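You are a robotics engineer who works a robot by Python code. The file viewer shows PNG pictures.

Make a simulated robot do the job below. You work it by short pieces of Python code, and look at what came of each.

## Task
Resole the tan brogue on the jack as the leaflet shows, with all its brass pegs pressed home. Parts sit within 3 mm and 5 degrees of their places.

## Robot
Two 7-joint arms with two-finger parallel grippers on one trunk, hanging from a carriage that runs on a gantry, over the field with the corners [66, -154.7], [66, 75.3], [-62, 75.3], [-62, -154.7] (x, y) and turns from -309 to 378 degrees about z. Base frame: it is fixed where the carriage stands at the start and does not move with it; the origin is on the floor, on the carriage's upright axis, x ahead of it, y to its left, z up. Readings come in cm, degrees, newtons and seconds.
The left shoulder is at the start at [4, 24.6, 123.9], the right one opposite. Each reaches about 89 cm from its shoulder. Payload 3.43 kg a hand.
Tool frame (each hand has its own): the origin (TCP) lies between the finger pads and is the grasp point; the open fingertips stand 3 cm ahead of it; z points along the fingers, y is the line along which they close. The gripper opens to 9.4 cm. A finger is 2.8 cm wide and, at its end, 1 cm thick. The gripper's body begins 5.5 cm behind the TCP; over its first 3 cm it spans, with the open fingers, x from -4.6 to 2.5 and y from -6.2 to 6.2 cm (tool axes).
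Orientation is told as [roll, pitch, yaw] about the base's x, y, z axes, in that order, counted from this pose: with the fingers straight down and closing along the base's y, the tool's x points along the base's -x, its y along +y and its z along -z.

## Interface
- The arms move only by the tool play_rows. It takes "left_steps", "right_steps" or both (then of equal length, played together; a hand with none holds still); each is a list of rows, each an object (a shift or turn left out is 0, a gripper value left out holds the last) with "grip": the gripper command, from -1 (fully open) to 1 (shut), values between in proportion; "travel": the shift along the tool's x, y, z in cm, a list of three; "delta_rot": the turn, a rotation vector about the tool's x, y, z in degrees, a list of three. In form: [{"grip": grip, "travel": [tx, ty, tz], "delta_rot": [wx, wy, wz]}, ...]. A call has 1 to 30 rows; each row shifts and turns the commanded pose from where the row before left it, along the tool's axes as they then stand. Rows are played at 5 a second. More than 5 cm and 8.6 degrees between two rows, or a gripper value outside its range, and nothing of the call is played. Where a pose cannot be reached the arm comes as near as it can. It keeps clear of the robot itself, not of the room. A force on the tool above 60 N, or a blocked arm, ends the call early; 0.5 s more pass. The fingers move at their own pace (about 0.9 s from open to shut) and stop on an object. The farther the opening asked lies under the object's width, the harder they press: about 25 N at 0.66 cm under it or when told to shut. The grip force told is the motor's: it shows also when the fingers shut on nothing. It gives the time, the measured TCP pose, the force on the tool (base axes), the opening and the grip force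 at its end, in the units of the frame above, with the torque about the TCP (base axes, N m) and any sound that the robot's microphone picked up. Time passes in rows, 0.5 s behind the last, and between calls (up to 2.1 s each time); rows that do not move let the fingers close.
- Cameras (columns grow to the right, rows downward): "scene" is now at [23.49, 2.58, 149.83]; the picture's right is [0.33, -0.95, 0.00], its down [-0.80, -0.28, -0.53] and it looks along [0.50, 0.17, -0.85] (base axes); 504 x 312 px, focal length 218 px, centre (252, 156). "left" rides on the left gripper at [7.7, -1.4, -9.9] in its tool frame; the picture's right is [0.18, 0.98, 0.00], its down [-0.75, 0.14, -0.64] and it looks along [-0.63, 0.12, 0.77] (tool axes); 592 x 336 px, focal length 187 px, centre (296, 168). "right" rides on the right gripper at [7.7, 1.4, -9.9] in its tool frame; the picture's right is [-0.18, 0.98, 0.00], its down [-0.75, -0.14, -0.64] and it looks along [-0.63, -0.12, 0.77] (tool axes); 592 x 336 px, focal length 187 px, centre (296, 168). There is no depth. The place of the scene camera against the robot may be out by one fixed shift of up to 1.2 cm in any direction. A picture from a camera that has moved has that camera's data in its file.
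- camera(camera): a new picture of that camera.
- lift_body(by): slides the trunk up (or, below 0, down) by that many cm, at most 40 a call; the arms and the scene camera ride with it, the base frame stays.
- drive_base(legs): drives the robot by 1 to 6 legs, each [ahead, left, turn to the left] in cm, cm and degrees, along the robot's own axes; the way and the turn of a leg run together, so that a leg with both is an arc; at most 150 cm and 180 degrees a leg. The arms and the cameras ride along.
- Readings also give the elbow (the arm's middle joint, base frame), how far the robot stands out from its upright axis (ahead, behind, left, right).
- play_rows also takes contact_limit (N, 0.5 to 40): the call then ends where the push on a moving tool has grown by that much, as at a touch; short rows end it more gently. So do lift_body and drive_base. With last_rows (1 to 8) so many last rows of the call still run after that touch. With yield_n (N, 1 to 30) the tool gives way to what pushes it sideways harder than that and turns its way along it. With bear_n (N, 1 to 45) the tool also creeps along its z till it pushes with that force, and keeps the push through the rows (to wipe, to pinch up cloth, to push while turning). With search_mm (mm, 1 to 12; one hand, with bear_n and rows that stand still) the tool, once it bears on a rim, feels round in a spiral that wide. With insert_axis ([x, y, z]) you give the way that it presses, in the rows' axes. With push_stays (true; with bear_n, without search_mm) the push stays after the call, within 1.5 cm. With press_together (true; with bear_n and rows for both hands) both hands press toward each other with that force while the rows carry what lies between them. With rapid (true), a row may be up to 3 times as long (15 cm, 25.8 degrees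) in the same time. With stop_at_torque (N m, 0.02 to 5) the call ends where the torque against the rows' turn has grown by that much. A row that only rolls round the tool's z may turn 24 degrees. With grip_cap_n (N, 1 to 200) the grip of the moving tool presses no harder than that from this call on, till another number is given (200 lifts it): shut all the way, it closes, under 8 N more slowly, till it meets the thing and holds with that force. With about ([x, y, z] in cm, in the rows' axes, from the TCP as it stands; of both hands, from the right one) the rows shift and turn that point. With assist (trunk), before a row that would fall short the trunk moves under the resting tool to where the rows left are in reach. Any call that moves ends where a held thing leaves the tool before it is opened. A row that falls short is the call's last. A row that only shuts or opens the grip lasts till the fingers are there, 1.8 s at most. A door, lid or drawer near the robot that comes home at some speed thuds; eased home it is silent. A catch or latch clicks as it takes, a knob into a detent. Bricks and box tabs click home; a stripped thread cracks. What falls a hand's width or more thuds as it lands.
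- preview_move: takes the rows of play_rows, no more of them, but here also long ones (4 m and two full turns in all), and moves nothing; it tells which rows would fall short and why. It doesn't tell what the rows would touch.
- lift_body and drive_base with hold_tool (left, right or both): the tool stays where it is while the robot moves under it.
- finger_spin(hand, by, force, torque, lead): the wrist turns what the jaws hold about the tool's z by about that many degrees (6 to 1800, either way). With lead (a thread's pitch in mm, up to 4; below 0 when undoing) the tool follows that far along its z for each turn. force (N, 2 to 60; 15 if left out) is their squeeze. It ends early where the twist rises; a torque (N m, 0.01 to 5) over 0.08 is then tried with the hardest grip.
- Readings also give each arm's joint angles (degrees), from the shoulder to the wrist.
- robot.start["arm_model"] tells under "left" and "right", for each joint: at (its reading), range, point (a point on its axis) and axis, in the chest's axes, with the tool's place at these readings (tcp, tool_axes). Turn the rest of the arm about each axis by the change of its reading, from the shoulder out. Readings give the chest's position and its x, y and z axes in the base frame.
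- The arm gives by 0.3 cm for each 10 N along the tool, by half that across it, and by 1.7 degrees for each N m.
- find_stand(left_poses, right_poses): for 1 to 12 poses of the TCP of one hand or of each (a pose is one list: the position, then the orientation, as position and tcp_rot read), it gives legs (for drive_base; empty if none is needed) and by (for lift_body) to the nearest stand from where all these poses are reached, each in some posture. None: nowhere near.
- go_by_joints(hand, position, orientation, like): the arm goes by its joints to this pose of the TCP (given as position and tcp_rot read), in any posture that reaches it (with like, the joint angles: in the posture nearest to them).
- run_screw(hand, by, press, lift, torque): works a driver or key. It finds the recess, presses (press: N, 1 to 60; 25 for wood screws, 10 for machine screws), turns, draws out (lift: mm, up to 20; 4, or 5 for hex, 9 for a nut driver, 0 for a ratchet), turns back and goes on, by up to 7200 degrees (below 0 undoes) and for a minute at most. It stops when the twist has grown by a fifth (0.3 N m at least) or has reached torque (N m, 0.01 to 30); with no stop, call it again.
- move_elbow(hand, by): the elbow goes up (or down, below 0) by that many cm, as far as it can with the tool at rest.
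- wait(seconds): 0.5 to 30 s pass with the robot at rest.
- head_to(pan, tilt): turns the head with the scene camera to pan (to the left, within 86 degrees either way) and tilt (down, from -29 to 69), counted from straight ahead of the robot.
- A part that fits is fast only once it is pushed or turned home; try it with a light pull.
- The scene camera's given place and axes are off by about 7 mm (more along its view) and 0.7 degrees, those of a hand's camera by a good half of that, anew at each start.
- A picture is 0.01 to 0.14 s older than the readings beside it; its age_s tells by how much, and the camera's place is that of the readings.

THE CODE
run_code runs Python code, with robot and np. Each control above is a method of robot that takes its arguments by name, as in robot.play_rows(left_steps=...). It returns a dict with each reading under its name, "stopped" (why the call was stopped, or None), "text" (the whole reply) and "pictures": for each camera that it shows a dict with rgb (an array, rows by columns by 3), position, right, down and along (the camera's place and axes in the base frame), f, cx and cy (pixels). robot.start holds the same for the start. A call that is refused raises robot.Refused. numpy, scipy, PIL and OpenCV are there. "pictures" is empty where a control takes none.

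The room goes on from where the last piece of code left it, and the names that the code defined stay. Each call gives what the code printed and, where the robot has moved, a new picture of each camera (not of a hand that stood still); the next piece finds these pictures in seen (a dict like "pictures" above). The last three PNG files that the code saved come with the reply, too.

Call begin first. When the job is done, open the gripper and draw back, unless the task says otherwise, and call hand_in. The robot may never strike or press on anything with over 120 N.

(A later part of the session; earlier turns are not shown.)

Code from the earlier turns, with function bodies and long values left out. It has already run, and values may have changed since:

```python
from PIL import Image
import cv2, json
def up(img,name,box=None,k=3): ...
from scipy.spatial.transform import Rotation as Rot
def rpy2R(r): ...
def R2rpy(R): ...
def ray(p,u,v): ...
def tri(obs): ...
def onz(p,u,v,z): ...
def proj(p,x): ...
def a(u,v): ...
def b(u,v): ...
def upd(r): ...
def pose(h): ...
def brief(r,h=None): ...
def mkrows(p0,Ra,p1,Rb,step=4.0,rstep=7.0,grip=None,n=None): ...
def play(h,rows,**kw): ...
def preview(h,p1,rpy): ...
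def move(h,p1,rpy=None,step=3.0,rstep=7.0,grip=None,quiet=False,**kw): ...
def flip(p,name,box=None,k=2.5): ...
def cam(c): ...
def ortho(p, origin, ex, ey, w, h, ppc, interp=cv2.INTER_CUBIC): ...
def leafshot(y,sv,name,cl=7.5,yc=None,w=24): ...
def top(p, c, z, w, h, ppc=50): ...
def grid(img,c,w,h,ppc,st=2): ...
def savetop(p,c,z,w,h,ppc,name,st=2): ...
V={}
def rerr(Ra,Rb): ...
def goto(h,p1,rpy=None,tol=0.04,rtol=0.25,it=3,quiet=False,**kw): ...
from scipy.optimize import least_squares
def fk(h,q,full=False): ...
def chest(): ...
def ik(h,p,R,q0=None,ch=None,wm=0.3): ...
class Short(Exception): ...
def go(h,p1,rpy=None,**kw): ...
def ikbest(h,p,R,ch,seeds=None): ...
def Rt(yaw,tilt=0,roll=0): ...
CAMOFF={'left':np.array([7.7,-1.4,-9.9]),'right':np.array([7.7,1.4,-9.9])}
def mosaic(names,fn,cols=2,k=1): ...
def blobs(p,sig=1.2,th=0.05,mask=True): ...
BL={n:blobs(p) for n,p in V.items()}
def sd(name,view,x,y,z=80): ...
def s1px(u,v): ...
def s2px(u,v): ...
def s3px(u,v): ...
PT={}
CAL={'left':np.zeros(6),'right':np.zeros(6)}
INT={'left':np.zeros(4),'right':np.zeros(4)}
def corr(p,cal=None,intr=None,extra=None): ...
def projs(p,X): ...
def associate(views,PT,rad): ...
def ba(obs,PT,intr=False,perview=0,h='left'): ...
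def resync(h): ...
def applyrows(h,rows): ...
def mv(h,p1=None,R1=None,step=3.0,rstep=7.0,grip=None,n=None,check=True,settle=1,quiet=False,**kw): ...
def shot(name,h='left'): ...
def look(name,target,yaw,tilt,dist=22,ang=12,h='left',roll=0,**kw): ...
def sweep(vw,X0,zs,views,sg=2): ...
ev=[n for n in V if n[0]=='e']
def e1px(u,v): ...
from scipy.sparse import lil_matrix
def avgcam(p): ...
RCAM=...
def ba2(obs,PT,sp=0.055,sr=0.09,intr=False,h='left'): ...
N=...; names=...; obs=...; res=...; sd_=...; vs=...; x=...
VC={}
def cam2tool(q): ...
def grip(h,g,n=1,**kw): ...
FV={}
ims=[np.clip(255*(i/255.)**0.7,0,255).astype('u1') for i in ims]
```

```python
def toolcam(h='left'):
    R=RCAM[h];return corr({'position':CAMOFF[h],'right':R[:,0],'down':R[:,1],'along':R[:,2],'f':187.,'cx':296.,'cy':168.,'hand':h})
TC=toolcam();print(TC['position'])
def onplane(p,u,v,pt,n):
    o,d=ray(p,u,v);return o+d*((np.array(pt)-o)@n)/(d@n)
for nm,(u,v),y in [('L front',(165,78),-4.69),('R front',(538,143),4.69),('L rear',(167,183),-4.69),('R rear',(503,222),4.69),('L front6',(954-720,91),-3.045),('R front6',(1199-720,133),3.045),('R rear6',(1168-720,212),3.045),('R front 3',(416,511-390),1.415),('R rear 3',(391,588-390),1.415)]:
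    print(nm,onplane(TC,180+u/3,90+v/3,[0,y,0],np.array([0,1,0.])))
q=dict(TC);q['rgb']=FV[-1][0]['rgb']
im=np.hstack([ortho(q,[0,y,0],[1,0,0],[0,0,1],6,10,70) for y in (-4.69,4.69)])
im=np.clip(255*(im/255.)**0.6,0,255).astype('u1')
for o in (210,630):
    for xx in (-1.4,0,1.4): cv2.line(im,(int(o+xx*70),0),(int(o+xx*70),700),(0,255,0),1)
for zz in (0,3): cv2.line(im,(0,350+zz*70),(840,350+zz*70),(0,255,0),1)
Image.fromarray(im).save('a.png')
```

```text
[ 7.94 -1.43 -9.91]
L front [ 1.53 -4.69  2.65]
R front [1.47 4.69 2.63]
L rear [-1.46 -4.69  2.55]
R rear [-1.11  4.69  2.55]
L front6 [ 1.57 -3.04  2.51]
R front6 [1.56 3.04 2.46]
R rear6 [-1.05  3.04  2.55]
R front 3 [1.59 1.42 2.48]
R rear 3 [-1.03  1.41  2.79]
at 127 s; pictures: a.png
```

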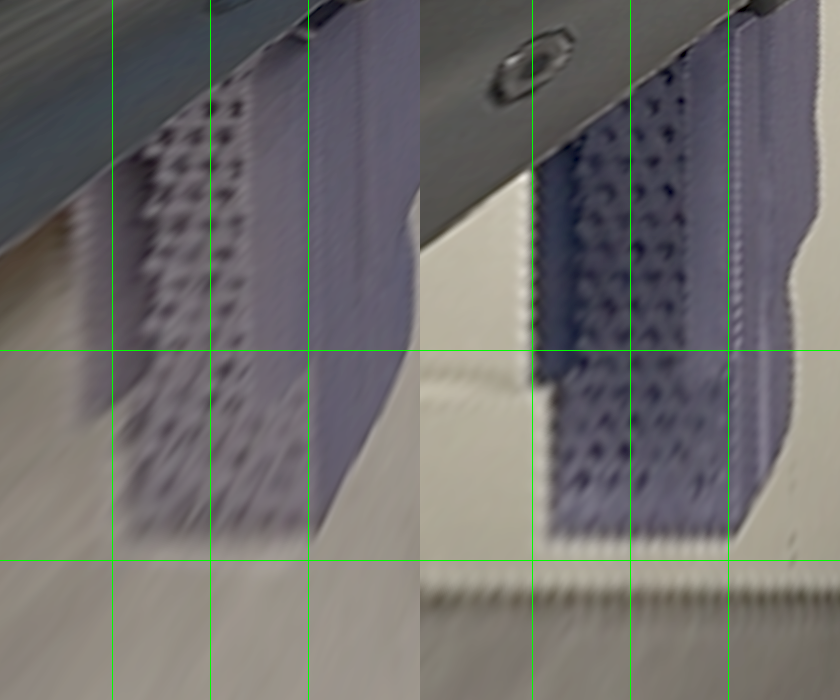

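```python
r=grip('left',-1)
resync('right')
mv('left',[60,-10,112],Rt(-90,0),quiet=True)
mv('right',[64,-50,116],Rt(-180,0),grip=1)
mv('left',[64,-22,112],Rt(-90,-60),settle=3)
p=shot('g1');q=corr(p)
tp,Rr_=pose('right')
im=ortho(q,tp+[0,0,10],-Rr_[:,0],[0,0,-1],32,32,30)
for xx in range(-14,15,2): cv2.putText(im,str(-xx),(480+xx*30-5,950),cv2.FONT_HERSHEY_SIMPLEX,.5,(255,0,0),1);cv2.line(im,(480+xx*30,920),(480+xx*30,935),(255,0,0),1)
for zz in range(-4,26,2): cv2.putText(im,str(zz),(15,780-zz*30+4),cv2.FONT_HERSHEY_SIMPLEX,.5,(255,0,0),1);cv2.line(im,(0,780-zz*30),(12,780-zz*30),(255,0,0),1)
Image.fromarray(im).save('a.png');print(q['position'],tp)
```

```text
right t 134.5 pos [63.96, -50.04, 115.83] rot [-0.1, 0.0, -179.9] F [0.1, -0.2, 0.0] T [-0.01, 0.02, 0.0] w 0.0 g 17.6 stop None
    cmd [ 64. -50. 116.] meas-cmd [-0.04 -0.04 -0.17] rot err 0.14 q [134.4, 50.8, -127.8, 131.3, -71.4, 19.0, -15.5]
left t 136.9 pos [63.92, -21.84, 112.09] rot [-0.2, -60.2, -89.7] F [0.6, -0.2, 0.7] T [0.03, 0.01, 0.02] w 9.4 g 0.0 stop None
    cmd [ 64. -22. 112.] meas-cmd [-0.08  0.16  0.09] rot err 0.26 q [89.6, 55.4, -109.0, 127.8, -18.4, 10.2, 69.9]
[ 62.39  -9.29 110.18] [ 63.97 -50.03 115.85]
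at 137 s; pictures: scene, right, left, a.png
```

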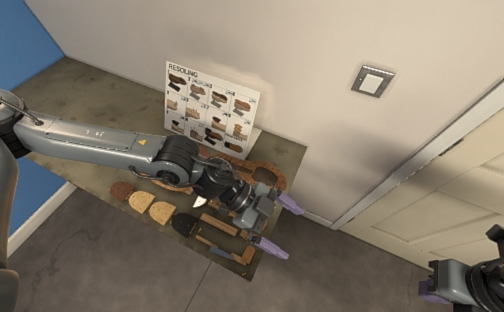

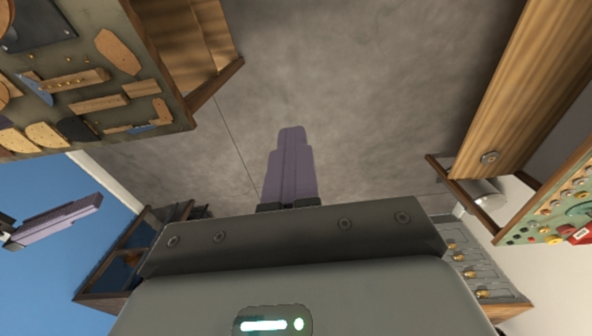

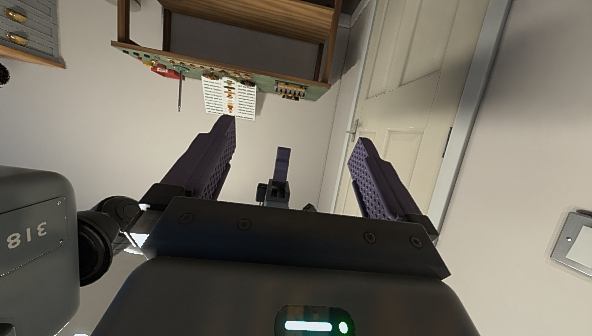

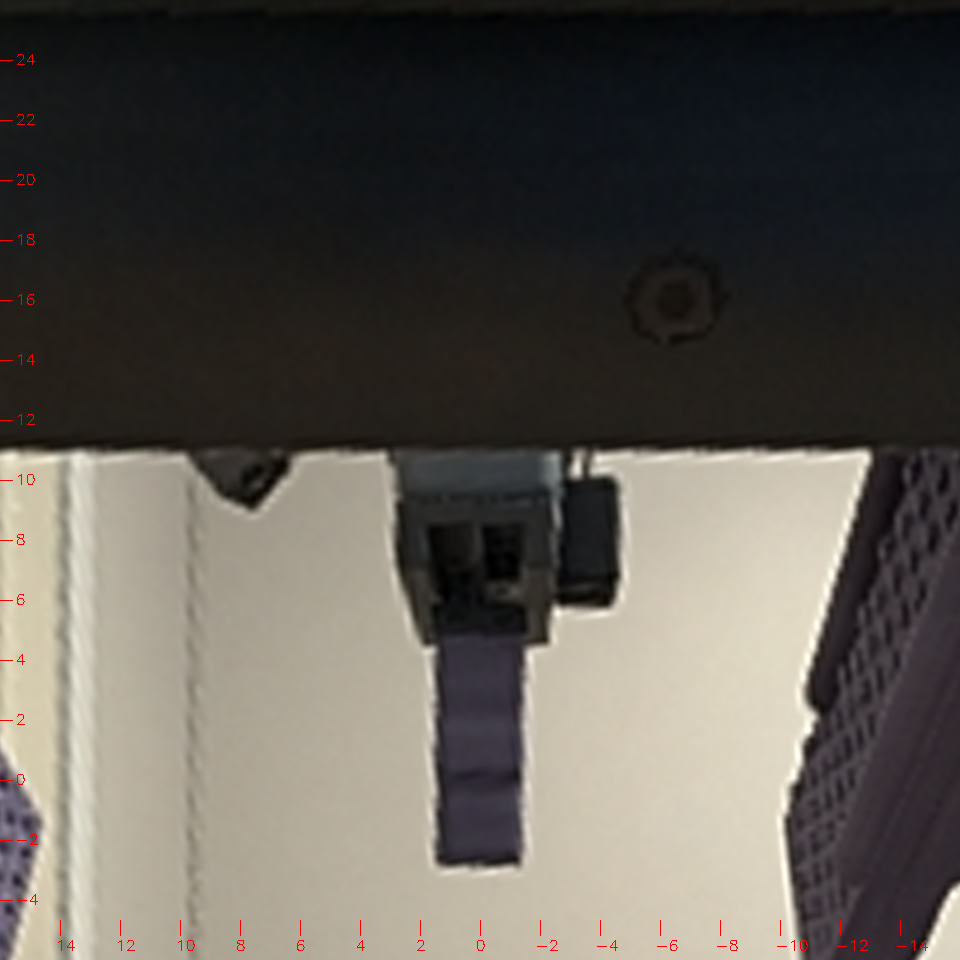

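```python
mv('left',[66,-24,126],Rt(-90,-80),settle=3)
p=shot('g2');q=corr(p)
im=ortho(q,tp+[0,0,12],-Rr_[:,0],[0,0,-1],32,36,28)
im=np.clip(255*(im/255.)**0.6,0,255).astype('u1')
for xx in range(-14,15,2): cv2.putText(im,str(-xx),(448+xx*28-5,1000),cv2.FONT_HERSHEY_SIMPLEX,.5,(255,0,0),1);cv2.line(im,(448+xx*28,970),(448+xx*28,985),(255,0,0),1)
for zz in range(-4,30,2): cv2.putText(im,str(zz),(15,840-zz*28+4),cv2.FONT_HERSHEY_SIMPLEX,.5,(255,0,0),1);cv2.line(im,(0,840-zz*28),(12,840-zz*28),(255,0,0),1)
Image.fromarray(im).save('a.png');print(q['position'],tp)
```

```text
left t 139.3 pos [66.01, -23.94, 126.32] rot [0.3, -79.9, -90.1] F [0.4, 0.9, -0.6] T [0.0, 0.01, -0.01] w 9.4 g 0.1 stop None
    cmd [ 66. -24. 126.] meas-cmd [0.01 0.06 0.32] rot err 0.23 q [90.0, 58.2, -98.6, 128.2, -5.8, 18.9, 80.8]
[ 64.4  -12.85 120.09] [ 63.97 -50.03 115.85]
at 139 s; pictures: scene, left, a.png
```

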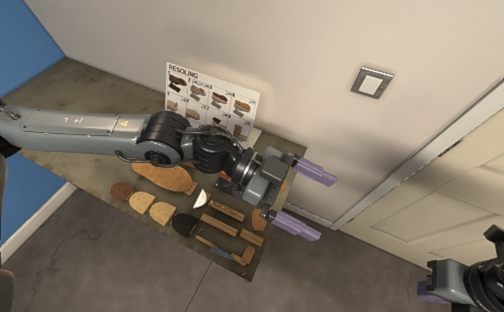

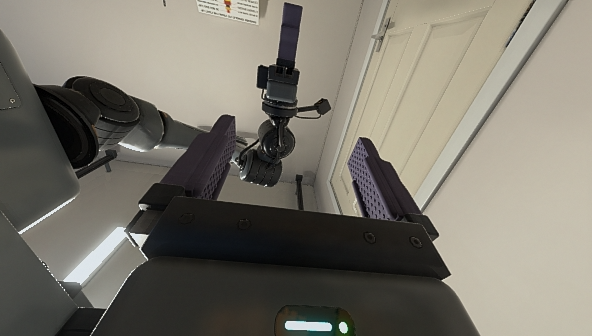

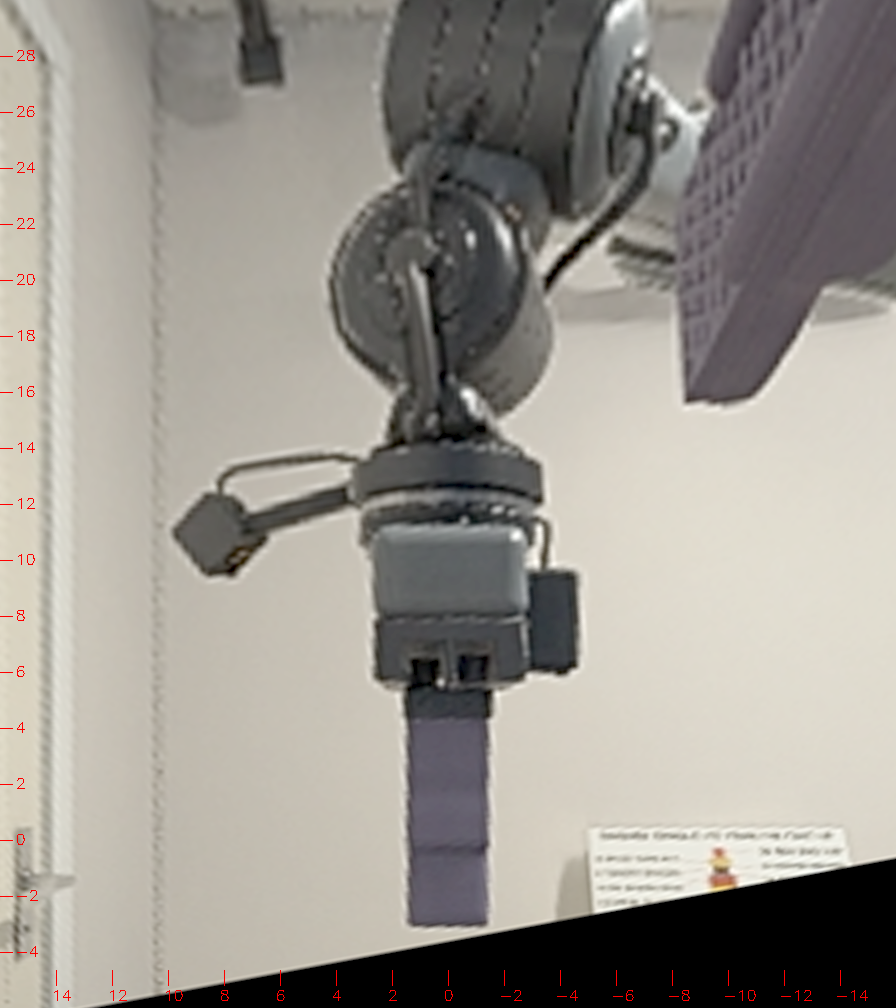

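```python
STATIC=[k for k in PT if k not in ('mid9',)]
def loc(name,pts=None,rad=(3,1.5),sp=0.06,sr=0.1,verbose=True,excl=()):
    p=V[name];A=avgcam(p);pts=[k for k in (pts or STATIC) if k not in excl];X=np.array([PT[k] for k in pts]);ex=np.zeros(6);B=BL[name]
    for rd in rad:
        uv,z=projs(corr(A,extra=ex),X);I=[];O=[]
        for i in range(len(pts)):
            if z[i]<3 or len(B)==0: continue
            d=np.linalg.norm(B[:,:2]-uv[i],axis=1);j=d.argmin()
            if d[j]<rd*max(1,18/z[i]): I.append(i);O.append(B[j,:2])
        if not I: break
        O=np.array(O)
        f=lambda e:np.r_[((projs(corr(A,extra=e),X[I])[0]-O)/0.2).ravel(),e[:3]/sp,e[3:]/sr]
        ex=least_squares(f,ex,loss='soft_l1',f_scale=2).x
    q=corr(A,extra=ex);VC[name]=q
    if verbose:
        rs=(projs(q,X[I])[0]-O) if I else np.zeros((1,2))
        t,R=cam2tool(q);print(name,'n',len(I),'rms',round(float(np.sqrt((rs**2).mean())),2),'ex',ex,'tool',t,R2rpy(R))
    return q
mv('right',[62,-55,118],Rt(-120,0),grip=-1,quiet=True)
mv('left',[60,-18,108],Rt(-90,0),quiet=True)
look('f1',(58,-12,80),-90,0,20,ang=10,quiet=True);loc('f1')
look('f2',(58,-12,80),-180,-10,19,ang=10,quiet=True);loc('f2')
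look('f3',(58,-12,80),-260,-5,19,ang=10,quiet=True);loc('f3')
def gam(im,g=0.7): return np.clip(255*(im/255.)**g,0,255).astype('u1')
def tops(names,c,z,w,h,ppc,fn,cols=1,st=1,g=0.7):
    mosaic([grid(gam(top(VC[n],c,z,w,h,ppc),g),c,w,h,ppc,st) for n in names],fn,cols)
tops(['f1','f2','f3'],(57.5,-9),80.8,22,11,45,'a.png')
```

```text
f1 n 4 rms 0.07 ex [-0.02 -0.04  0.05 -0.04  0.01 -0.05] tool [ 57.18 -16.28  89.67] [  0.06   0.01 -90.02]
f2 n 2 rms 0.07 ex [-0.03  0.   -0.02  0.01  0.02 -0.  ] tool [ 55.05 -11.38  89.42] [  -0.07   -9.93 -179.83]
f3 n 8 rms 0.16 ex [ 0.03 -0.07  0.   -0.03 -0.05  0.02] tool [57.73 -8.23 89.25] [ -0.18  -5.18 100.13]
at 153 s; pictures: scene, right, left, a.png
```

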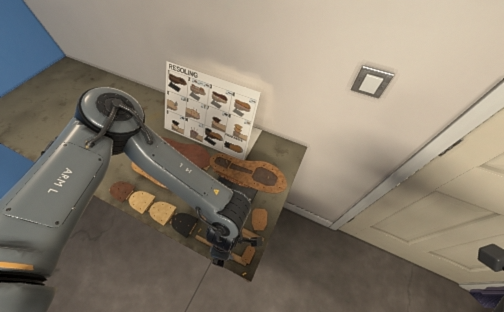

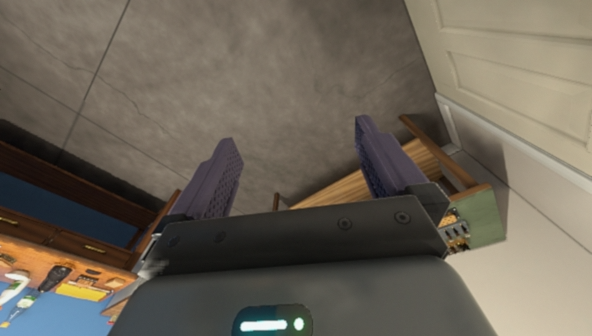

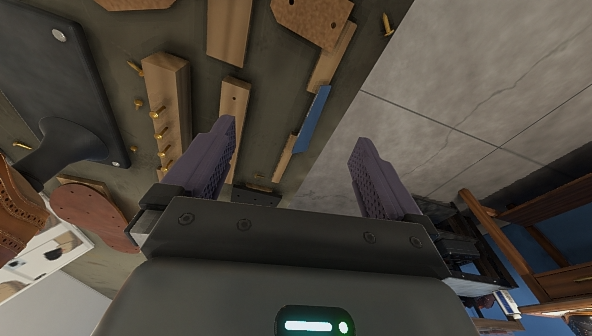

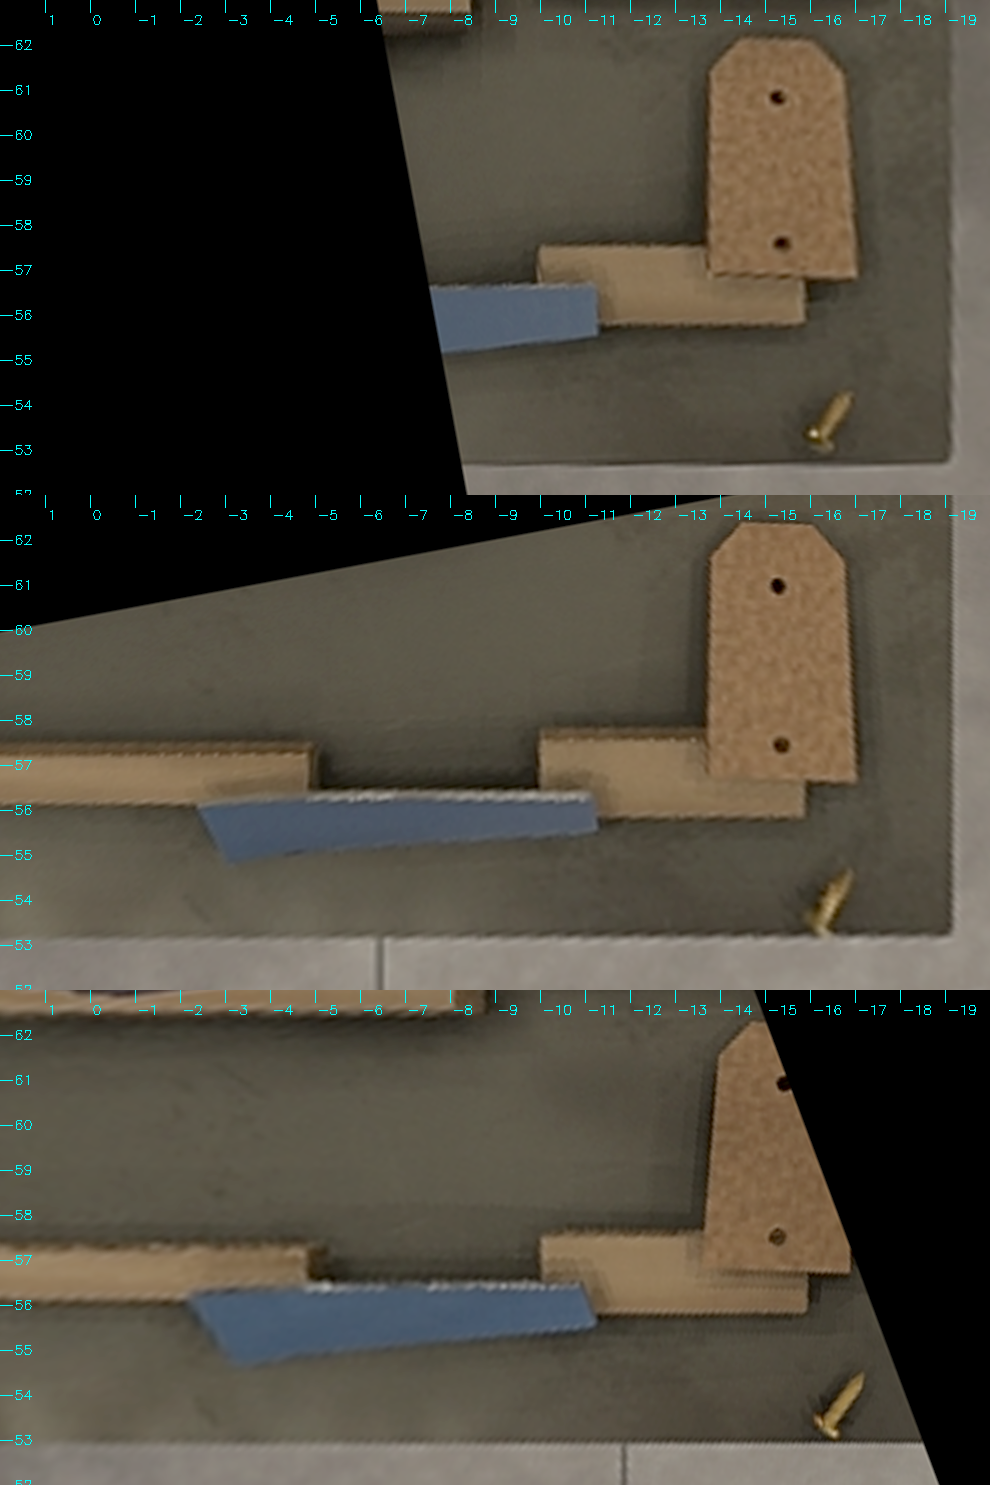

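```python
mv('left',[56,-6,94],Rt(-150,0),quiet=True)
look('f4',(56,-5,80.5),-90,-10,18,ang=10,quiet=True);loc('f4')
look('f5',(56,-8,80.5),-35,-15,18,ang=10,quiet=True);loc('f5')
tops(['f4','f5','s3'],(57.5,-9),80.8,22,11,45,'a.png')
up(gam(V['f5']['rgb']),'b.png',(100,0,460,160),4)
```

```text
f4 n 7 rms 0.1 ex [ 0.06  0.02 -0.03  0.03 -0.01 -0.02] tool [55.5  -8.08 89.15] [  0.34 -10.08 -90.05]
f5 n 12 rms 0.16 ex [ 0.02 -0.01 -0.04  0.06 -0.    0.07] tool [57.54 -9.49 89.22] [  0.22 -15.36 -34.88]
at 161 s; pictures: scene, left, a.png, b.png
```

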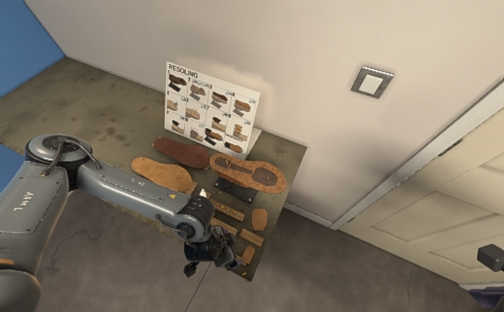

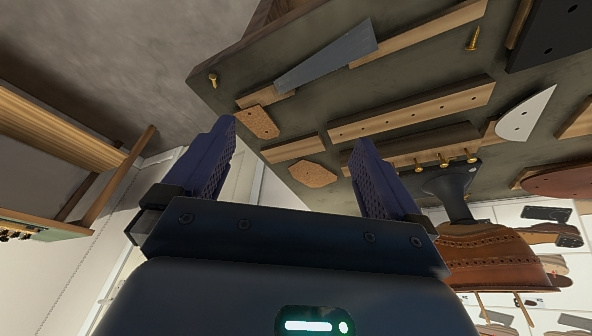

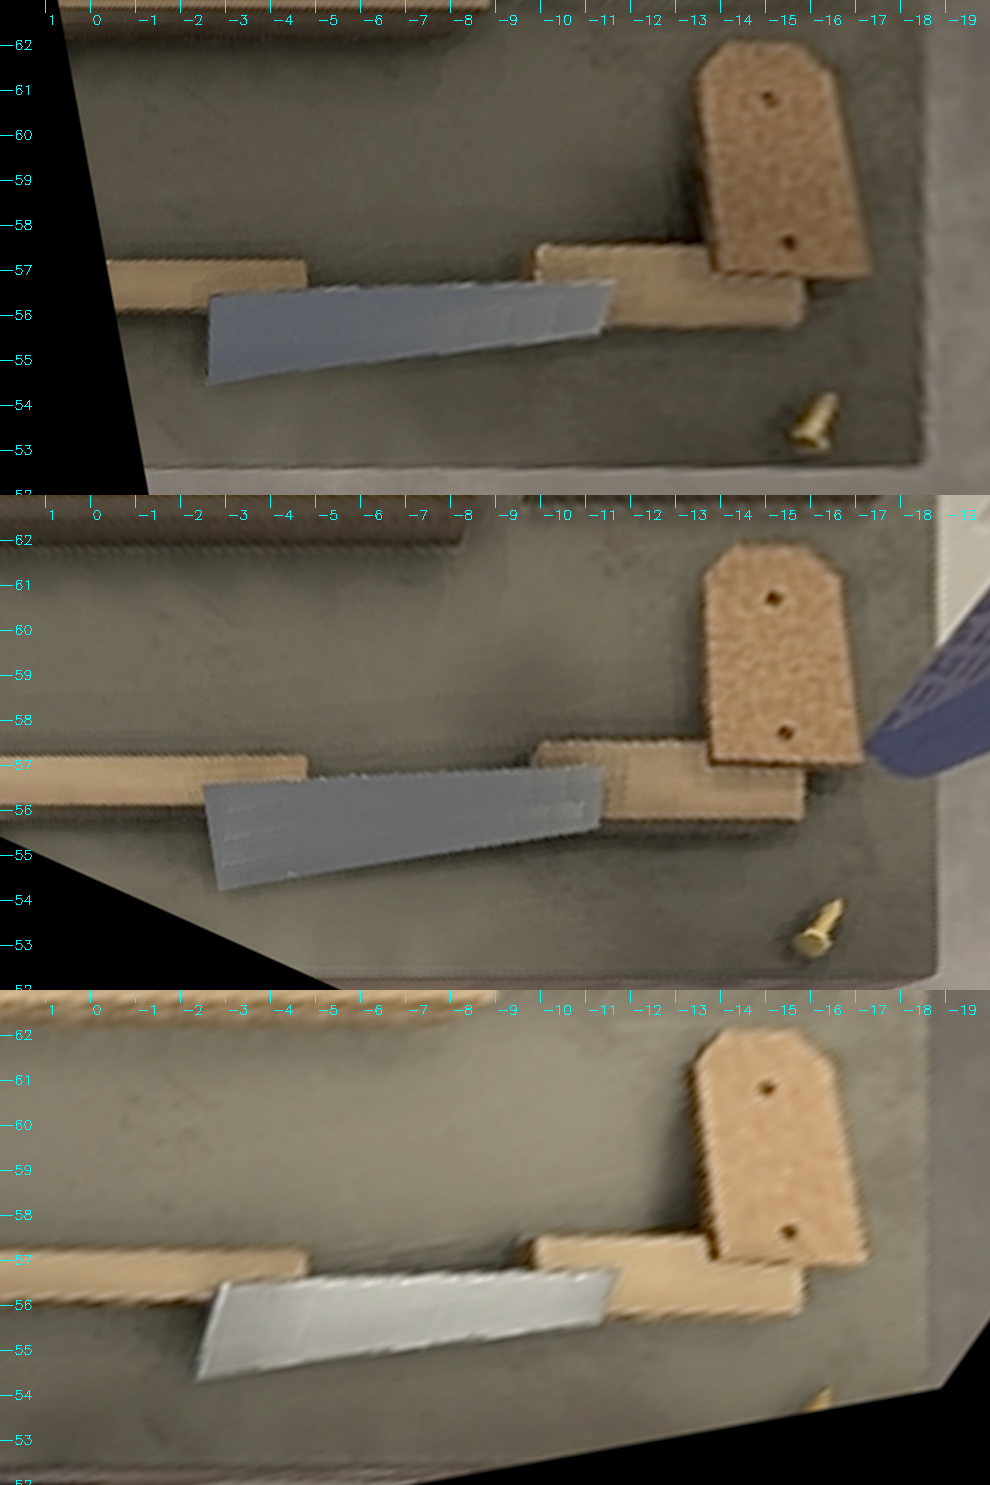

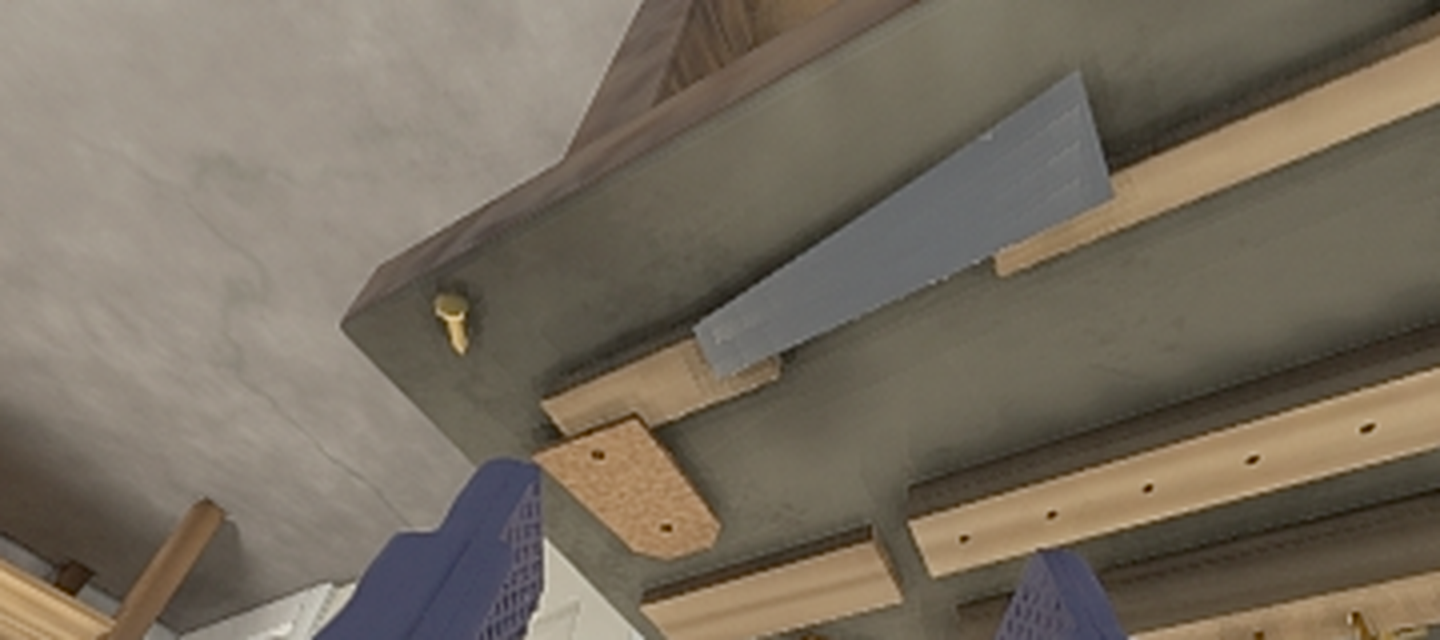

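```python
def tt(d,c,z,w,h,ppc):
    obs=[]
    for n,(u,v) in d.items():
        v=v%int(h*ppc);u=u%int(w*ppc)
        X=np.array([c[0]+(int(h*ppc)/2-v)/ppc,c[1]+(int(w*ppc)/2-u)/ppc,z]);uv=proj(VC[n],X);obs.append((VC[n],*uv))
    return tri(obs)
A_=((57.5,-9),80.8,22,11,45);G={}
for k,d in {'shA':dict(f2=(197,808),f3=(188,1296),f4=(210,295),f5=(204,787),s3=(221,1284)),
 'shB':dict(f2=(229,864),f3=(238,1368),f4=(207,384),f5=(219,890),s3=(197,1381)),
 'shC':dict(f1=(598,286),f2=(592,795),f3=(583,1285),f4=(615,280),f5=(603,764),s3=(621,1271)),
 'shD':dict(f1=(598,335),f2=(598,831),f3=(598,1325),f4=(601,335),f5=(599,828),s3=(601,1322)),
 'tablecorner':dict(f1=(951,462),f2=(954,936),f4=(920,464),f5=(938,975)),
 'blk1':dict(f2=(312,751),f4=(306,261),f5=(306,756)),'blk2':dict(f1=(805,324),f2=(805,818),f4=(802,326),f5=(804,820)),
 'hfa':dict(f1=(708,273),f2=(708,775),f3=(703,1268),f4=(716,272),f5=(712,758)),'hfb':dict(f1=(858,279),f2=(858,782),f4=(872,276),f5=(864,760)),
 'hfc':dict(f1=(739,41),f2=(741,524),f4=(728,44),f5=(734,546)),'hfd':dict(f1=(814,42),f2=(812,526),f4=(799,46),f5=(808,547)),
 'pegtip':dict(f1=(851,392),f2=(850,870),f3=(863,1372),f4=(836,393),f5=(843,899)),'peghead':dict(f1=(816,440),f2=(820,928),f3=(826,1430),f4=(808,438),f5=(813,942))}.items():
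    G[k],e=tt(d,*A_);print(k,G[k],e)
n=np.cross(G['shC']-G['shB'],G['shA']-G['shD']);print(n/np.linalg.norm(n),[np.linalg.norm(G[a_]-G[b_]) for a_,b_ in(('shA','shB'),('shC','shD'),('shA','shC'),('shB','shD'))])
tops(['c1','s4','c10','c8'],(72,-12),80.3,14,12,45,'a.png',cols=2)
tops(['e1','e2','e5','e7'],(81,-5),96.3,28,9,40,'b.png')
```

```text
shA [56.32 -2.58 81.27] [0.04, 0.01, 0.06, 0.05, 0.03]
shB [54.44 -2.8  80.17] [0.03, 0.05, 0.06, 0.02, 0.01]
shC [ 56.63 -11.15  81.46] [0.04, 0.05, 0.03, 0.04, 0.04, 0.05]
shD [ 55.57 -11.29  80.87] [0.02, 0.01, 0.02, 0.02, 0.01, 0.04]
tablecorner [ 52.58 -19.7   79.81] [0.01, 0.04, 0.06, 0.01]
blk1 [57.25 -4.85 80.66] [0.04, 0.02, 0.05]
blk2 [ 55.79 -15.91  80.73] [0.01, 0.0, 0.03, 0.02]
hfa [ 56.92 -13.65  81.12] [0.01, 0.01, 0.04, 0.03, 0.05]
hfb [ 56.81 -16.86  81.26] [0.04, 0.03, 0.02, 0.04]
hfc [ 62.27 -14.6   80.32] [0.02, 0.03, 0.03, 0.01]
hfd [ 62.23 -16.26  80.32] [0.02, 0.04, 0.02, 0.03]
pegtip [ 54.27 -17.2   80.17] [0.03, 0.05, 0.02, 0.04, 0.02]
peghead [ 53.17 -16.31  80.48] [0.04, 0.03, 0.09, 0.08, 0.02]
[-0.5   0.    0.87] [np.float64(2.1959398745637317), np.float64(1.221337344595831), np.float64(8.5785239781346), np.float64(8.594736176841723)]
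at 161 s; pictures: a.png, b.png
```

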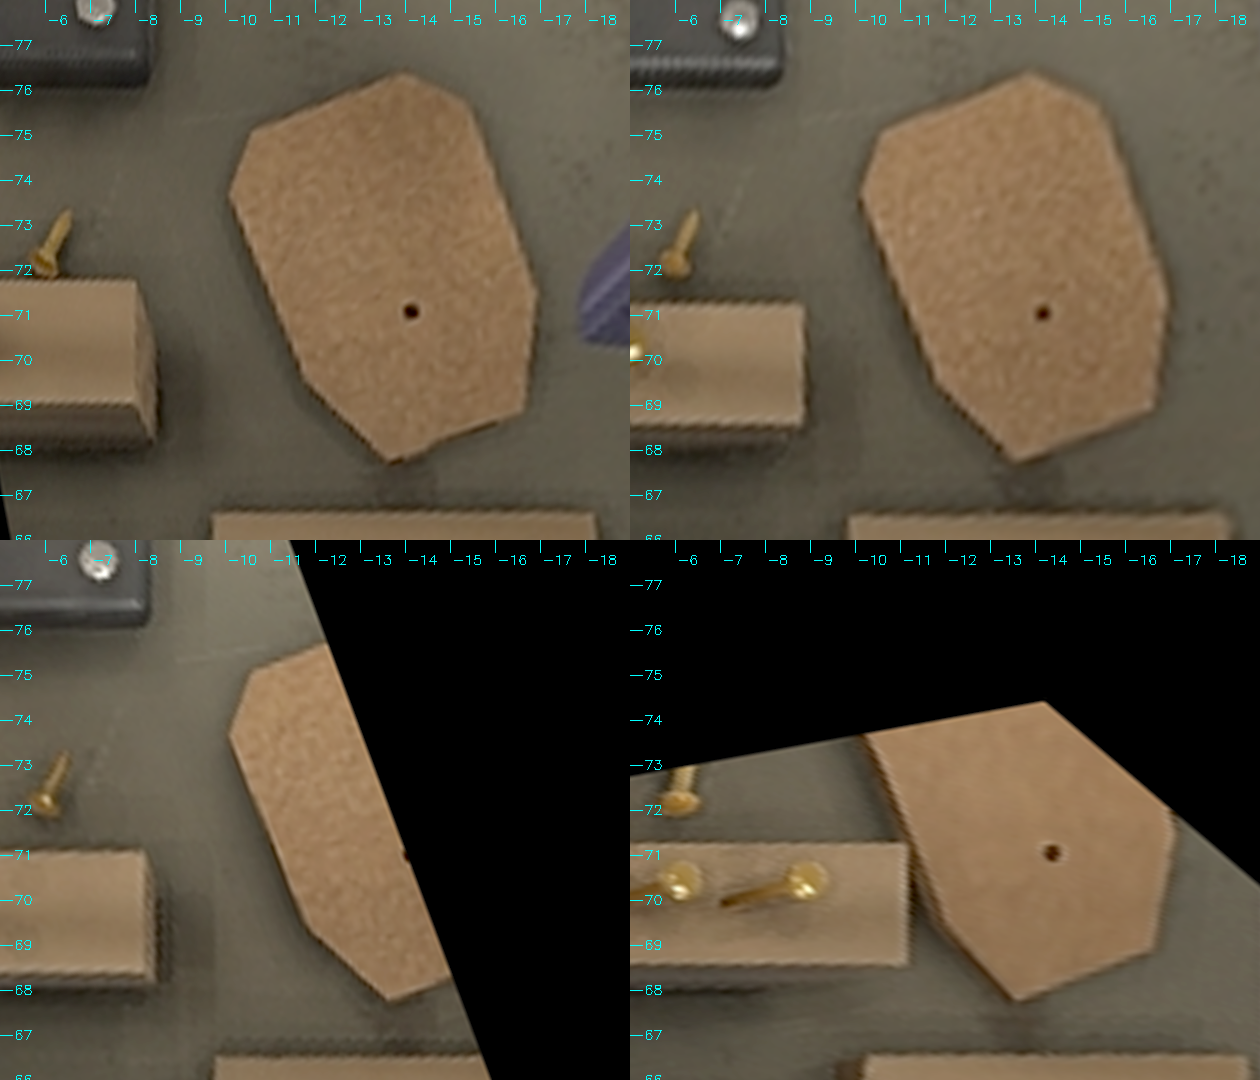

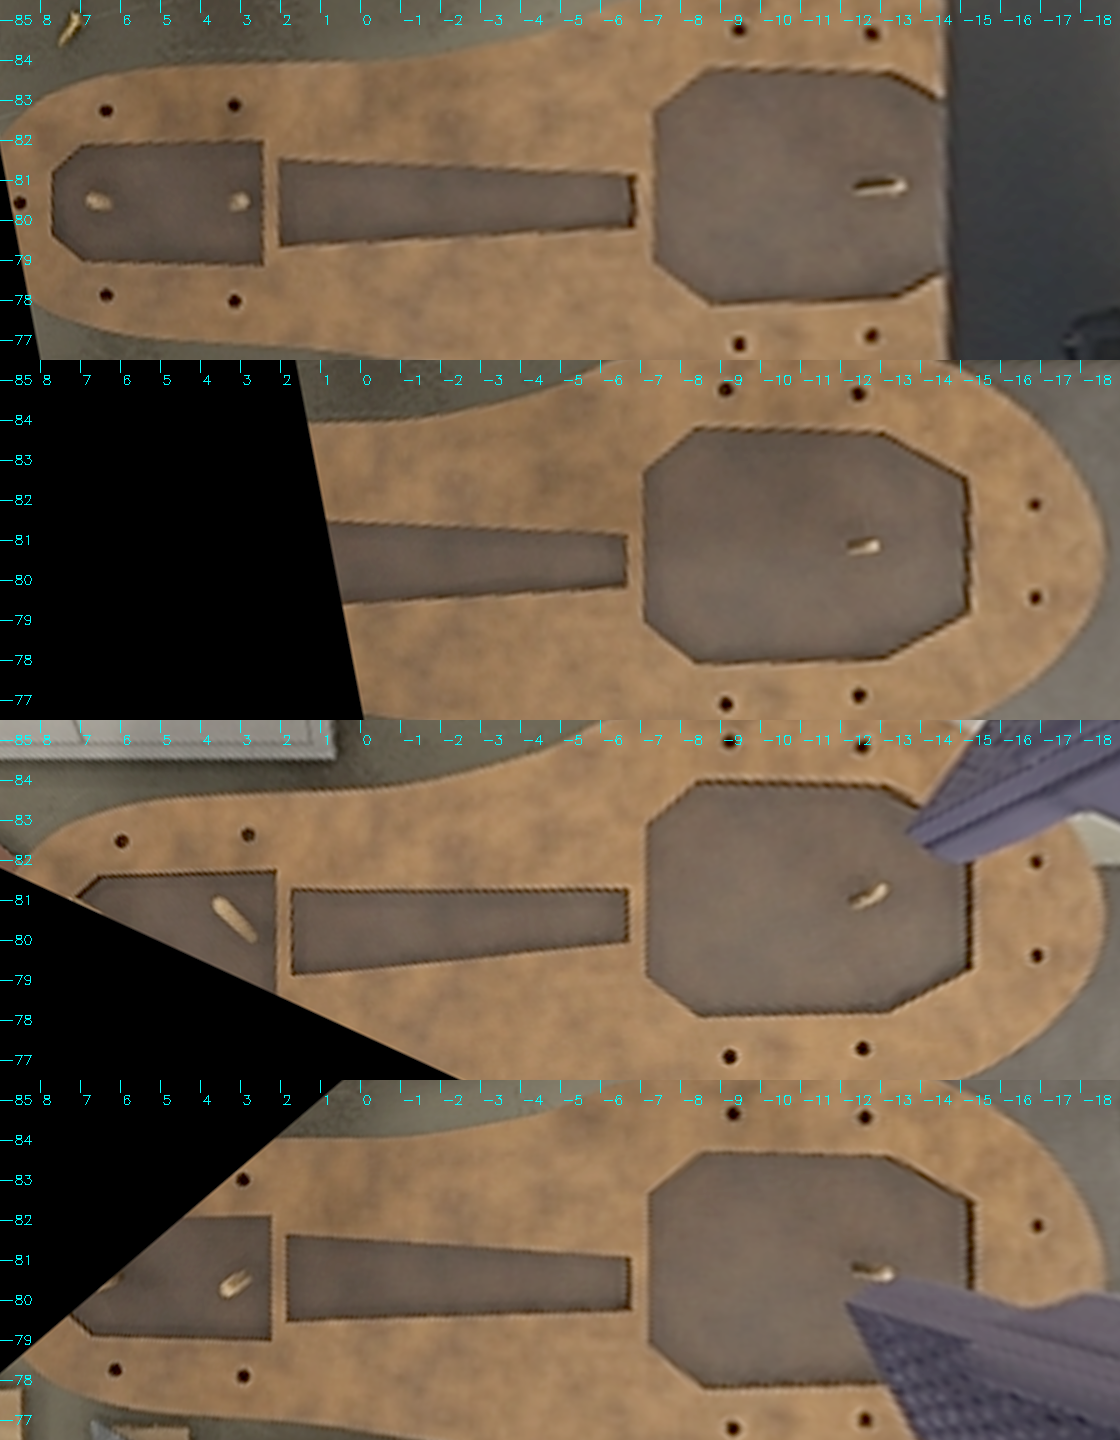

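```python
A_=((72,-12),80.3,14,12,45)
for k,d in {'f_a':dict(c1=(251,131),s4=(879,133),c10=(252,671)),'f_b':dict(c1=(229,195),s4=(860,198),c10=(230,735)),'f_c':dict(c1=(305,381),s4=(938,383),c10=(307,922)),
 'f_d':dict(c1=(391,461),s4=(1019,461),c10=(389,1000),c8=(1019,1000)),'f_e':dict(c1=(524,410),s4=(1156,408),c8=(1155,948)),'f_f':dict(c1=(538,291),s4=(1170,291),c8=(1176,818)),
 'f_g':dict(c1=(471,104),s4=(1101,104)),'f_h':dict(c1=(405,71),s4=(1032,70))}.items():
    G[k],e=tt(d,*A_);print(k,G[k],e)
A_=((81,-5),96.3,28,9,40)
for k,d in {'ps_wl':dict(e1=(280,157),e5=(291,888),e7=(286,1234)),'ps_wr':dict(e1=(280,246),e5=(291,975),e7=(286,1323)),'ps_nl':dict(e1=(637,174),e2=(628,535),e5=(630,888),e7=(632,1257)),'ps_nr':dict(e1=(637,226),e2=(628,586),e5=(630,941),e7=(632,1310)),
 'ph_l':dict(e1=(264,140),e5=(277,870),e7=(272,1216)),'ph_r':dict(e1=(264,265),e7=(272,1341)),
 'pf_a':dict(e1=(654,112),e2=(643,473),e5=(646,826),e7=(648,1194)),'pf_b':dict(e1=(654,260),e2=(643,620),e5=(646,974),e7=(648,1344)),
 'pf_c':dict(e1=(706,68),e2=(696,427),e5=(697,779),e7=(701,1150)),'pf_d':dict(e1=(708,305),e2=(697,665),e5=(699,1018),e7=(702,1389)),
 'pf_e':dict(e1=(895,71),e2=(882,432),e5=(885,785),e7=(888,1155)),'pf_g':dict(e2=(969,478),e7=(974,1200)),'pf_h':dict(e2=(971,611),e5=(974,968)),
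 'pinF':dict(e1=(900,185),e2=(874,545),e5=(883,888),e7=(888,1273)),'pinFb':dict(e1=(855,189),e2=(850,548),e5=(852,901),e7=(855,1269)),
 'pinH1':dict(e1=(242,202),e5=(219,903),e7=(227,1291)),'pinH1b':dict(e1=(234,203),e5=(254,939),e7=(246,1276))}.items():
    G[k],e=tt(d,*A_);print(k,G[k],e)
q=VC['f5'];Image.fromarray(gam(ortho(q,[80.5,-2,96],[0,-1,0],[0,0,-1],26,10,50))).save('a.png')
Image.fromarray(np.vstack([gam(ortho(VC[n],[80.5,-4,95],[0,-1,0],[0,0,-1],32,10,40)) for n in ('s1','s3','c2')])).save('b.png')
```

```text
f_a [ 75.11 -10.58  80.22] [0.02, 0.04, 0.02]
f_b [ 73.61 -10.1   80.38] [0.01, 0.04, 0.03]
f_c [ 69.46 -11.8   80.48] [0.02, 0.02, 0.02]
f_d [ 67.77 -13.67  80.27] [0.03, 0.02, 0.02, 0.01]
f_e [ 68.92 -16.67  80.3 ] [0.03, 0.02, 0.01]
f_f [ 71.61 -16.98  80.35] [0.1, 0.09, 0.18]
f_g [ 75.69 -15.47  80.3 ] [0.0, 0.0]
f_h [ 76.55 -14.01  80.1 ] [0.01, 0.01]
ps_wl [81.62  1.91 95.26] [0.04, 0.03, 0.02]
ps_wr [79.3   1.9  95.35] [0.02, 0.01, 0.02]
ps_nl [81.11 -6.6  96.91] [0.01, 0.03, 0.02, 0.01]
ps_nr [79.84 -6.6  96.9 ] [0.01, 0.01, 0.0, 0.02]
ph_l [82.1   2.3  95.18] [0.01, 0.0, 0.01]
ph_r [78.81  2.3  95.24] [0.01, 0.01]
pf_a [82.62 -6.98 96.94] [0.01, 0.03, 0.0, 0.03]
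pf_b [79.03 -6.96 96.99] [0.01, 0.01, 0.01, 0.02]
pf_c [83.69 -8.21 97.03] [0.03, 0.03, 0.03, 0.01]
pf_d [77.95 -8.24 97.04] [0.0, 0.02, 0.01, 0.01]
pf_e [ 83.57 -12.71  97.06] [0.02, 0.01, 0.01, 0.01]
pf_g [ 82.49 -14.94  96.83] [0.01, 0.01]
pf_h [ 79.23 -15.07  96.7 ] [0.01, 0.01]
pinF [ 80.81 -12.13  97.93] [0.02, 0.02, 0.03, 0.01]
pinFb [ 80.8  -12.04  96.79] [0.06, 0.02, 0.04, 0.03]
pinH1 [80.42  3.05 98.12] [0.02, 0.03, 0.01]
pinH1b [80.45  3.06 94.46] [0.02, 0.02, 0.01]
at 161 s; pictures: a.png, b.png
```

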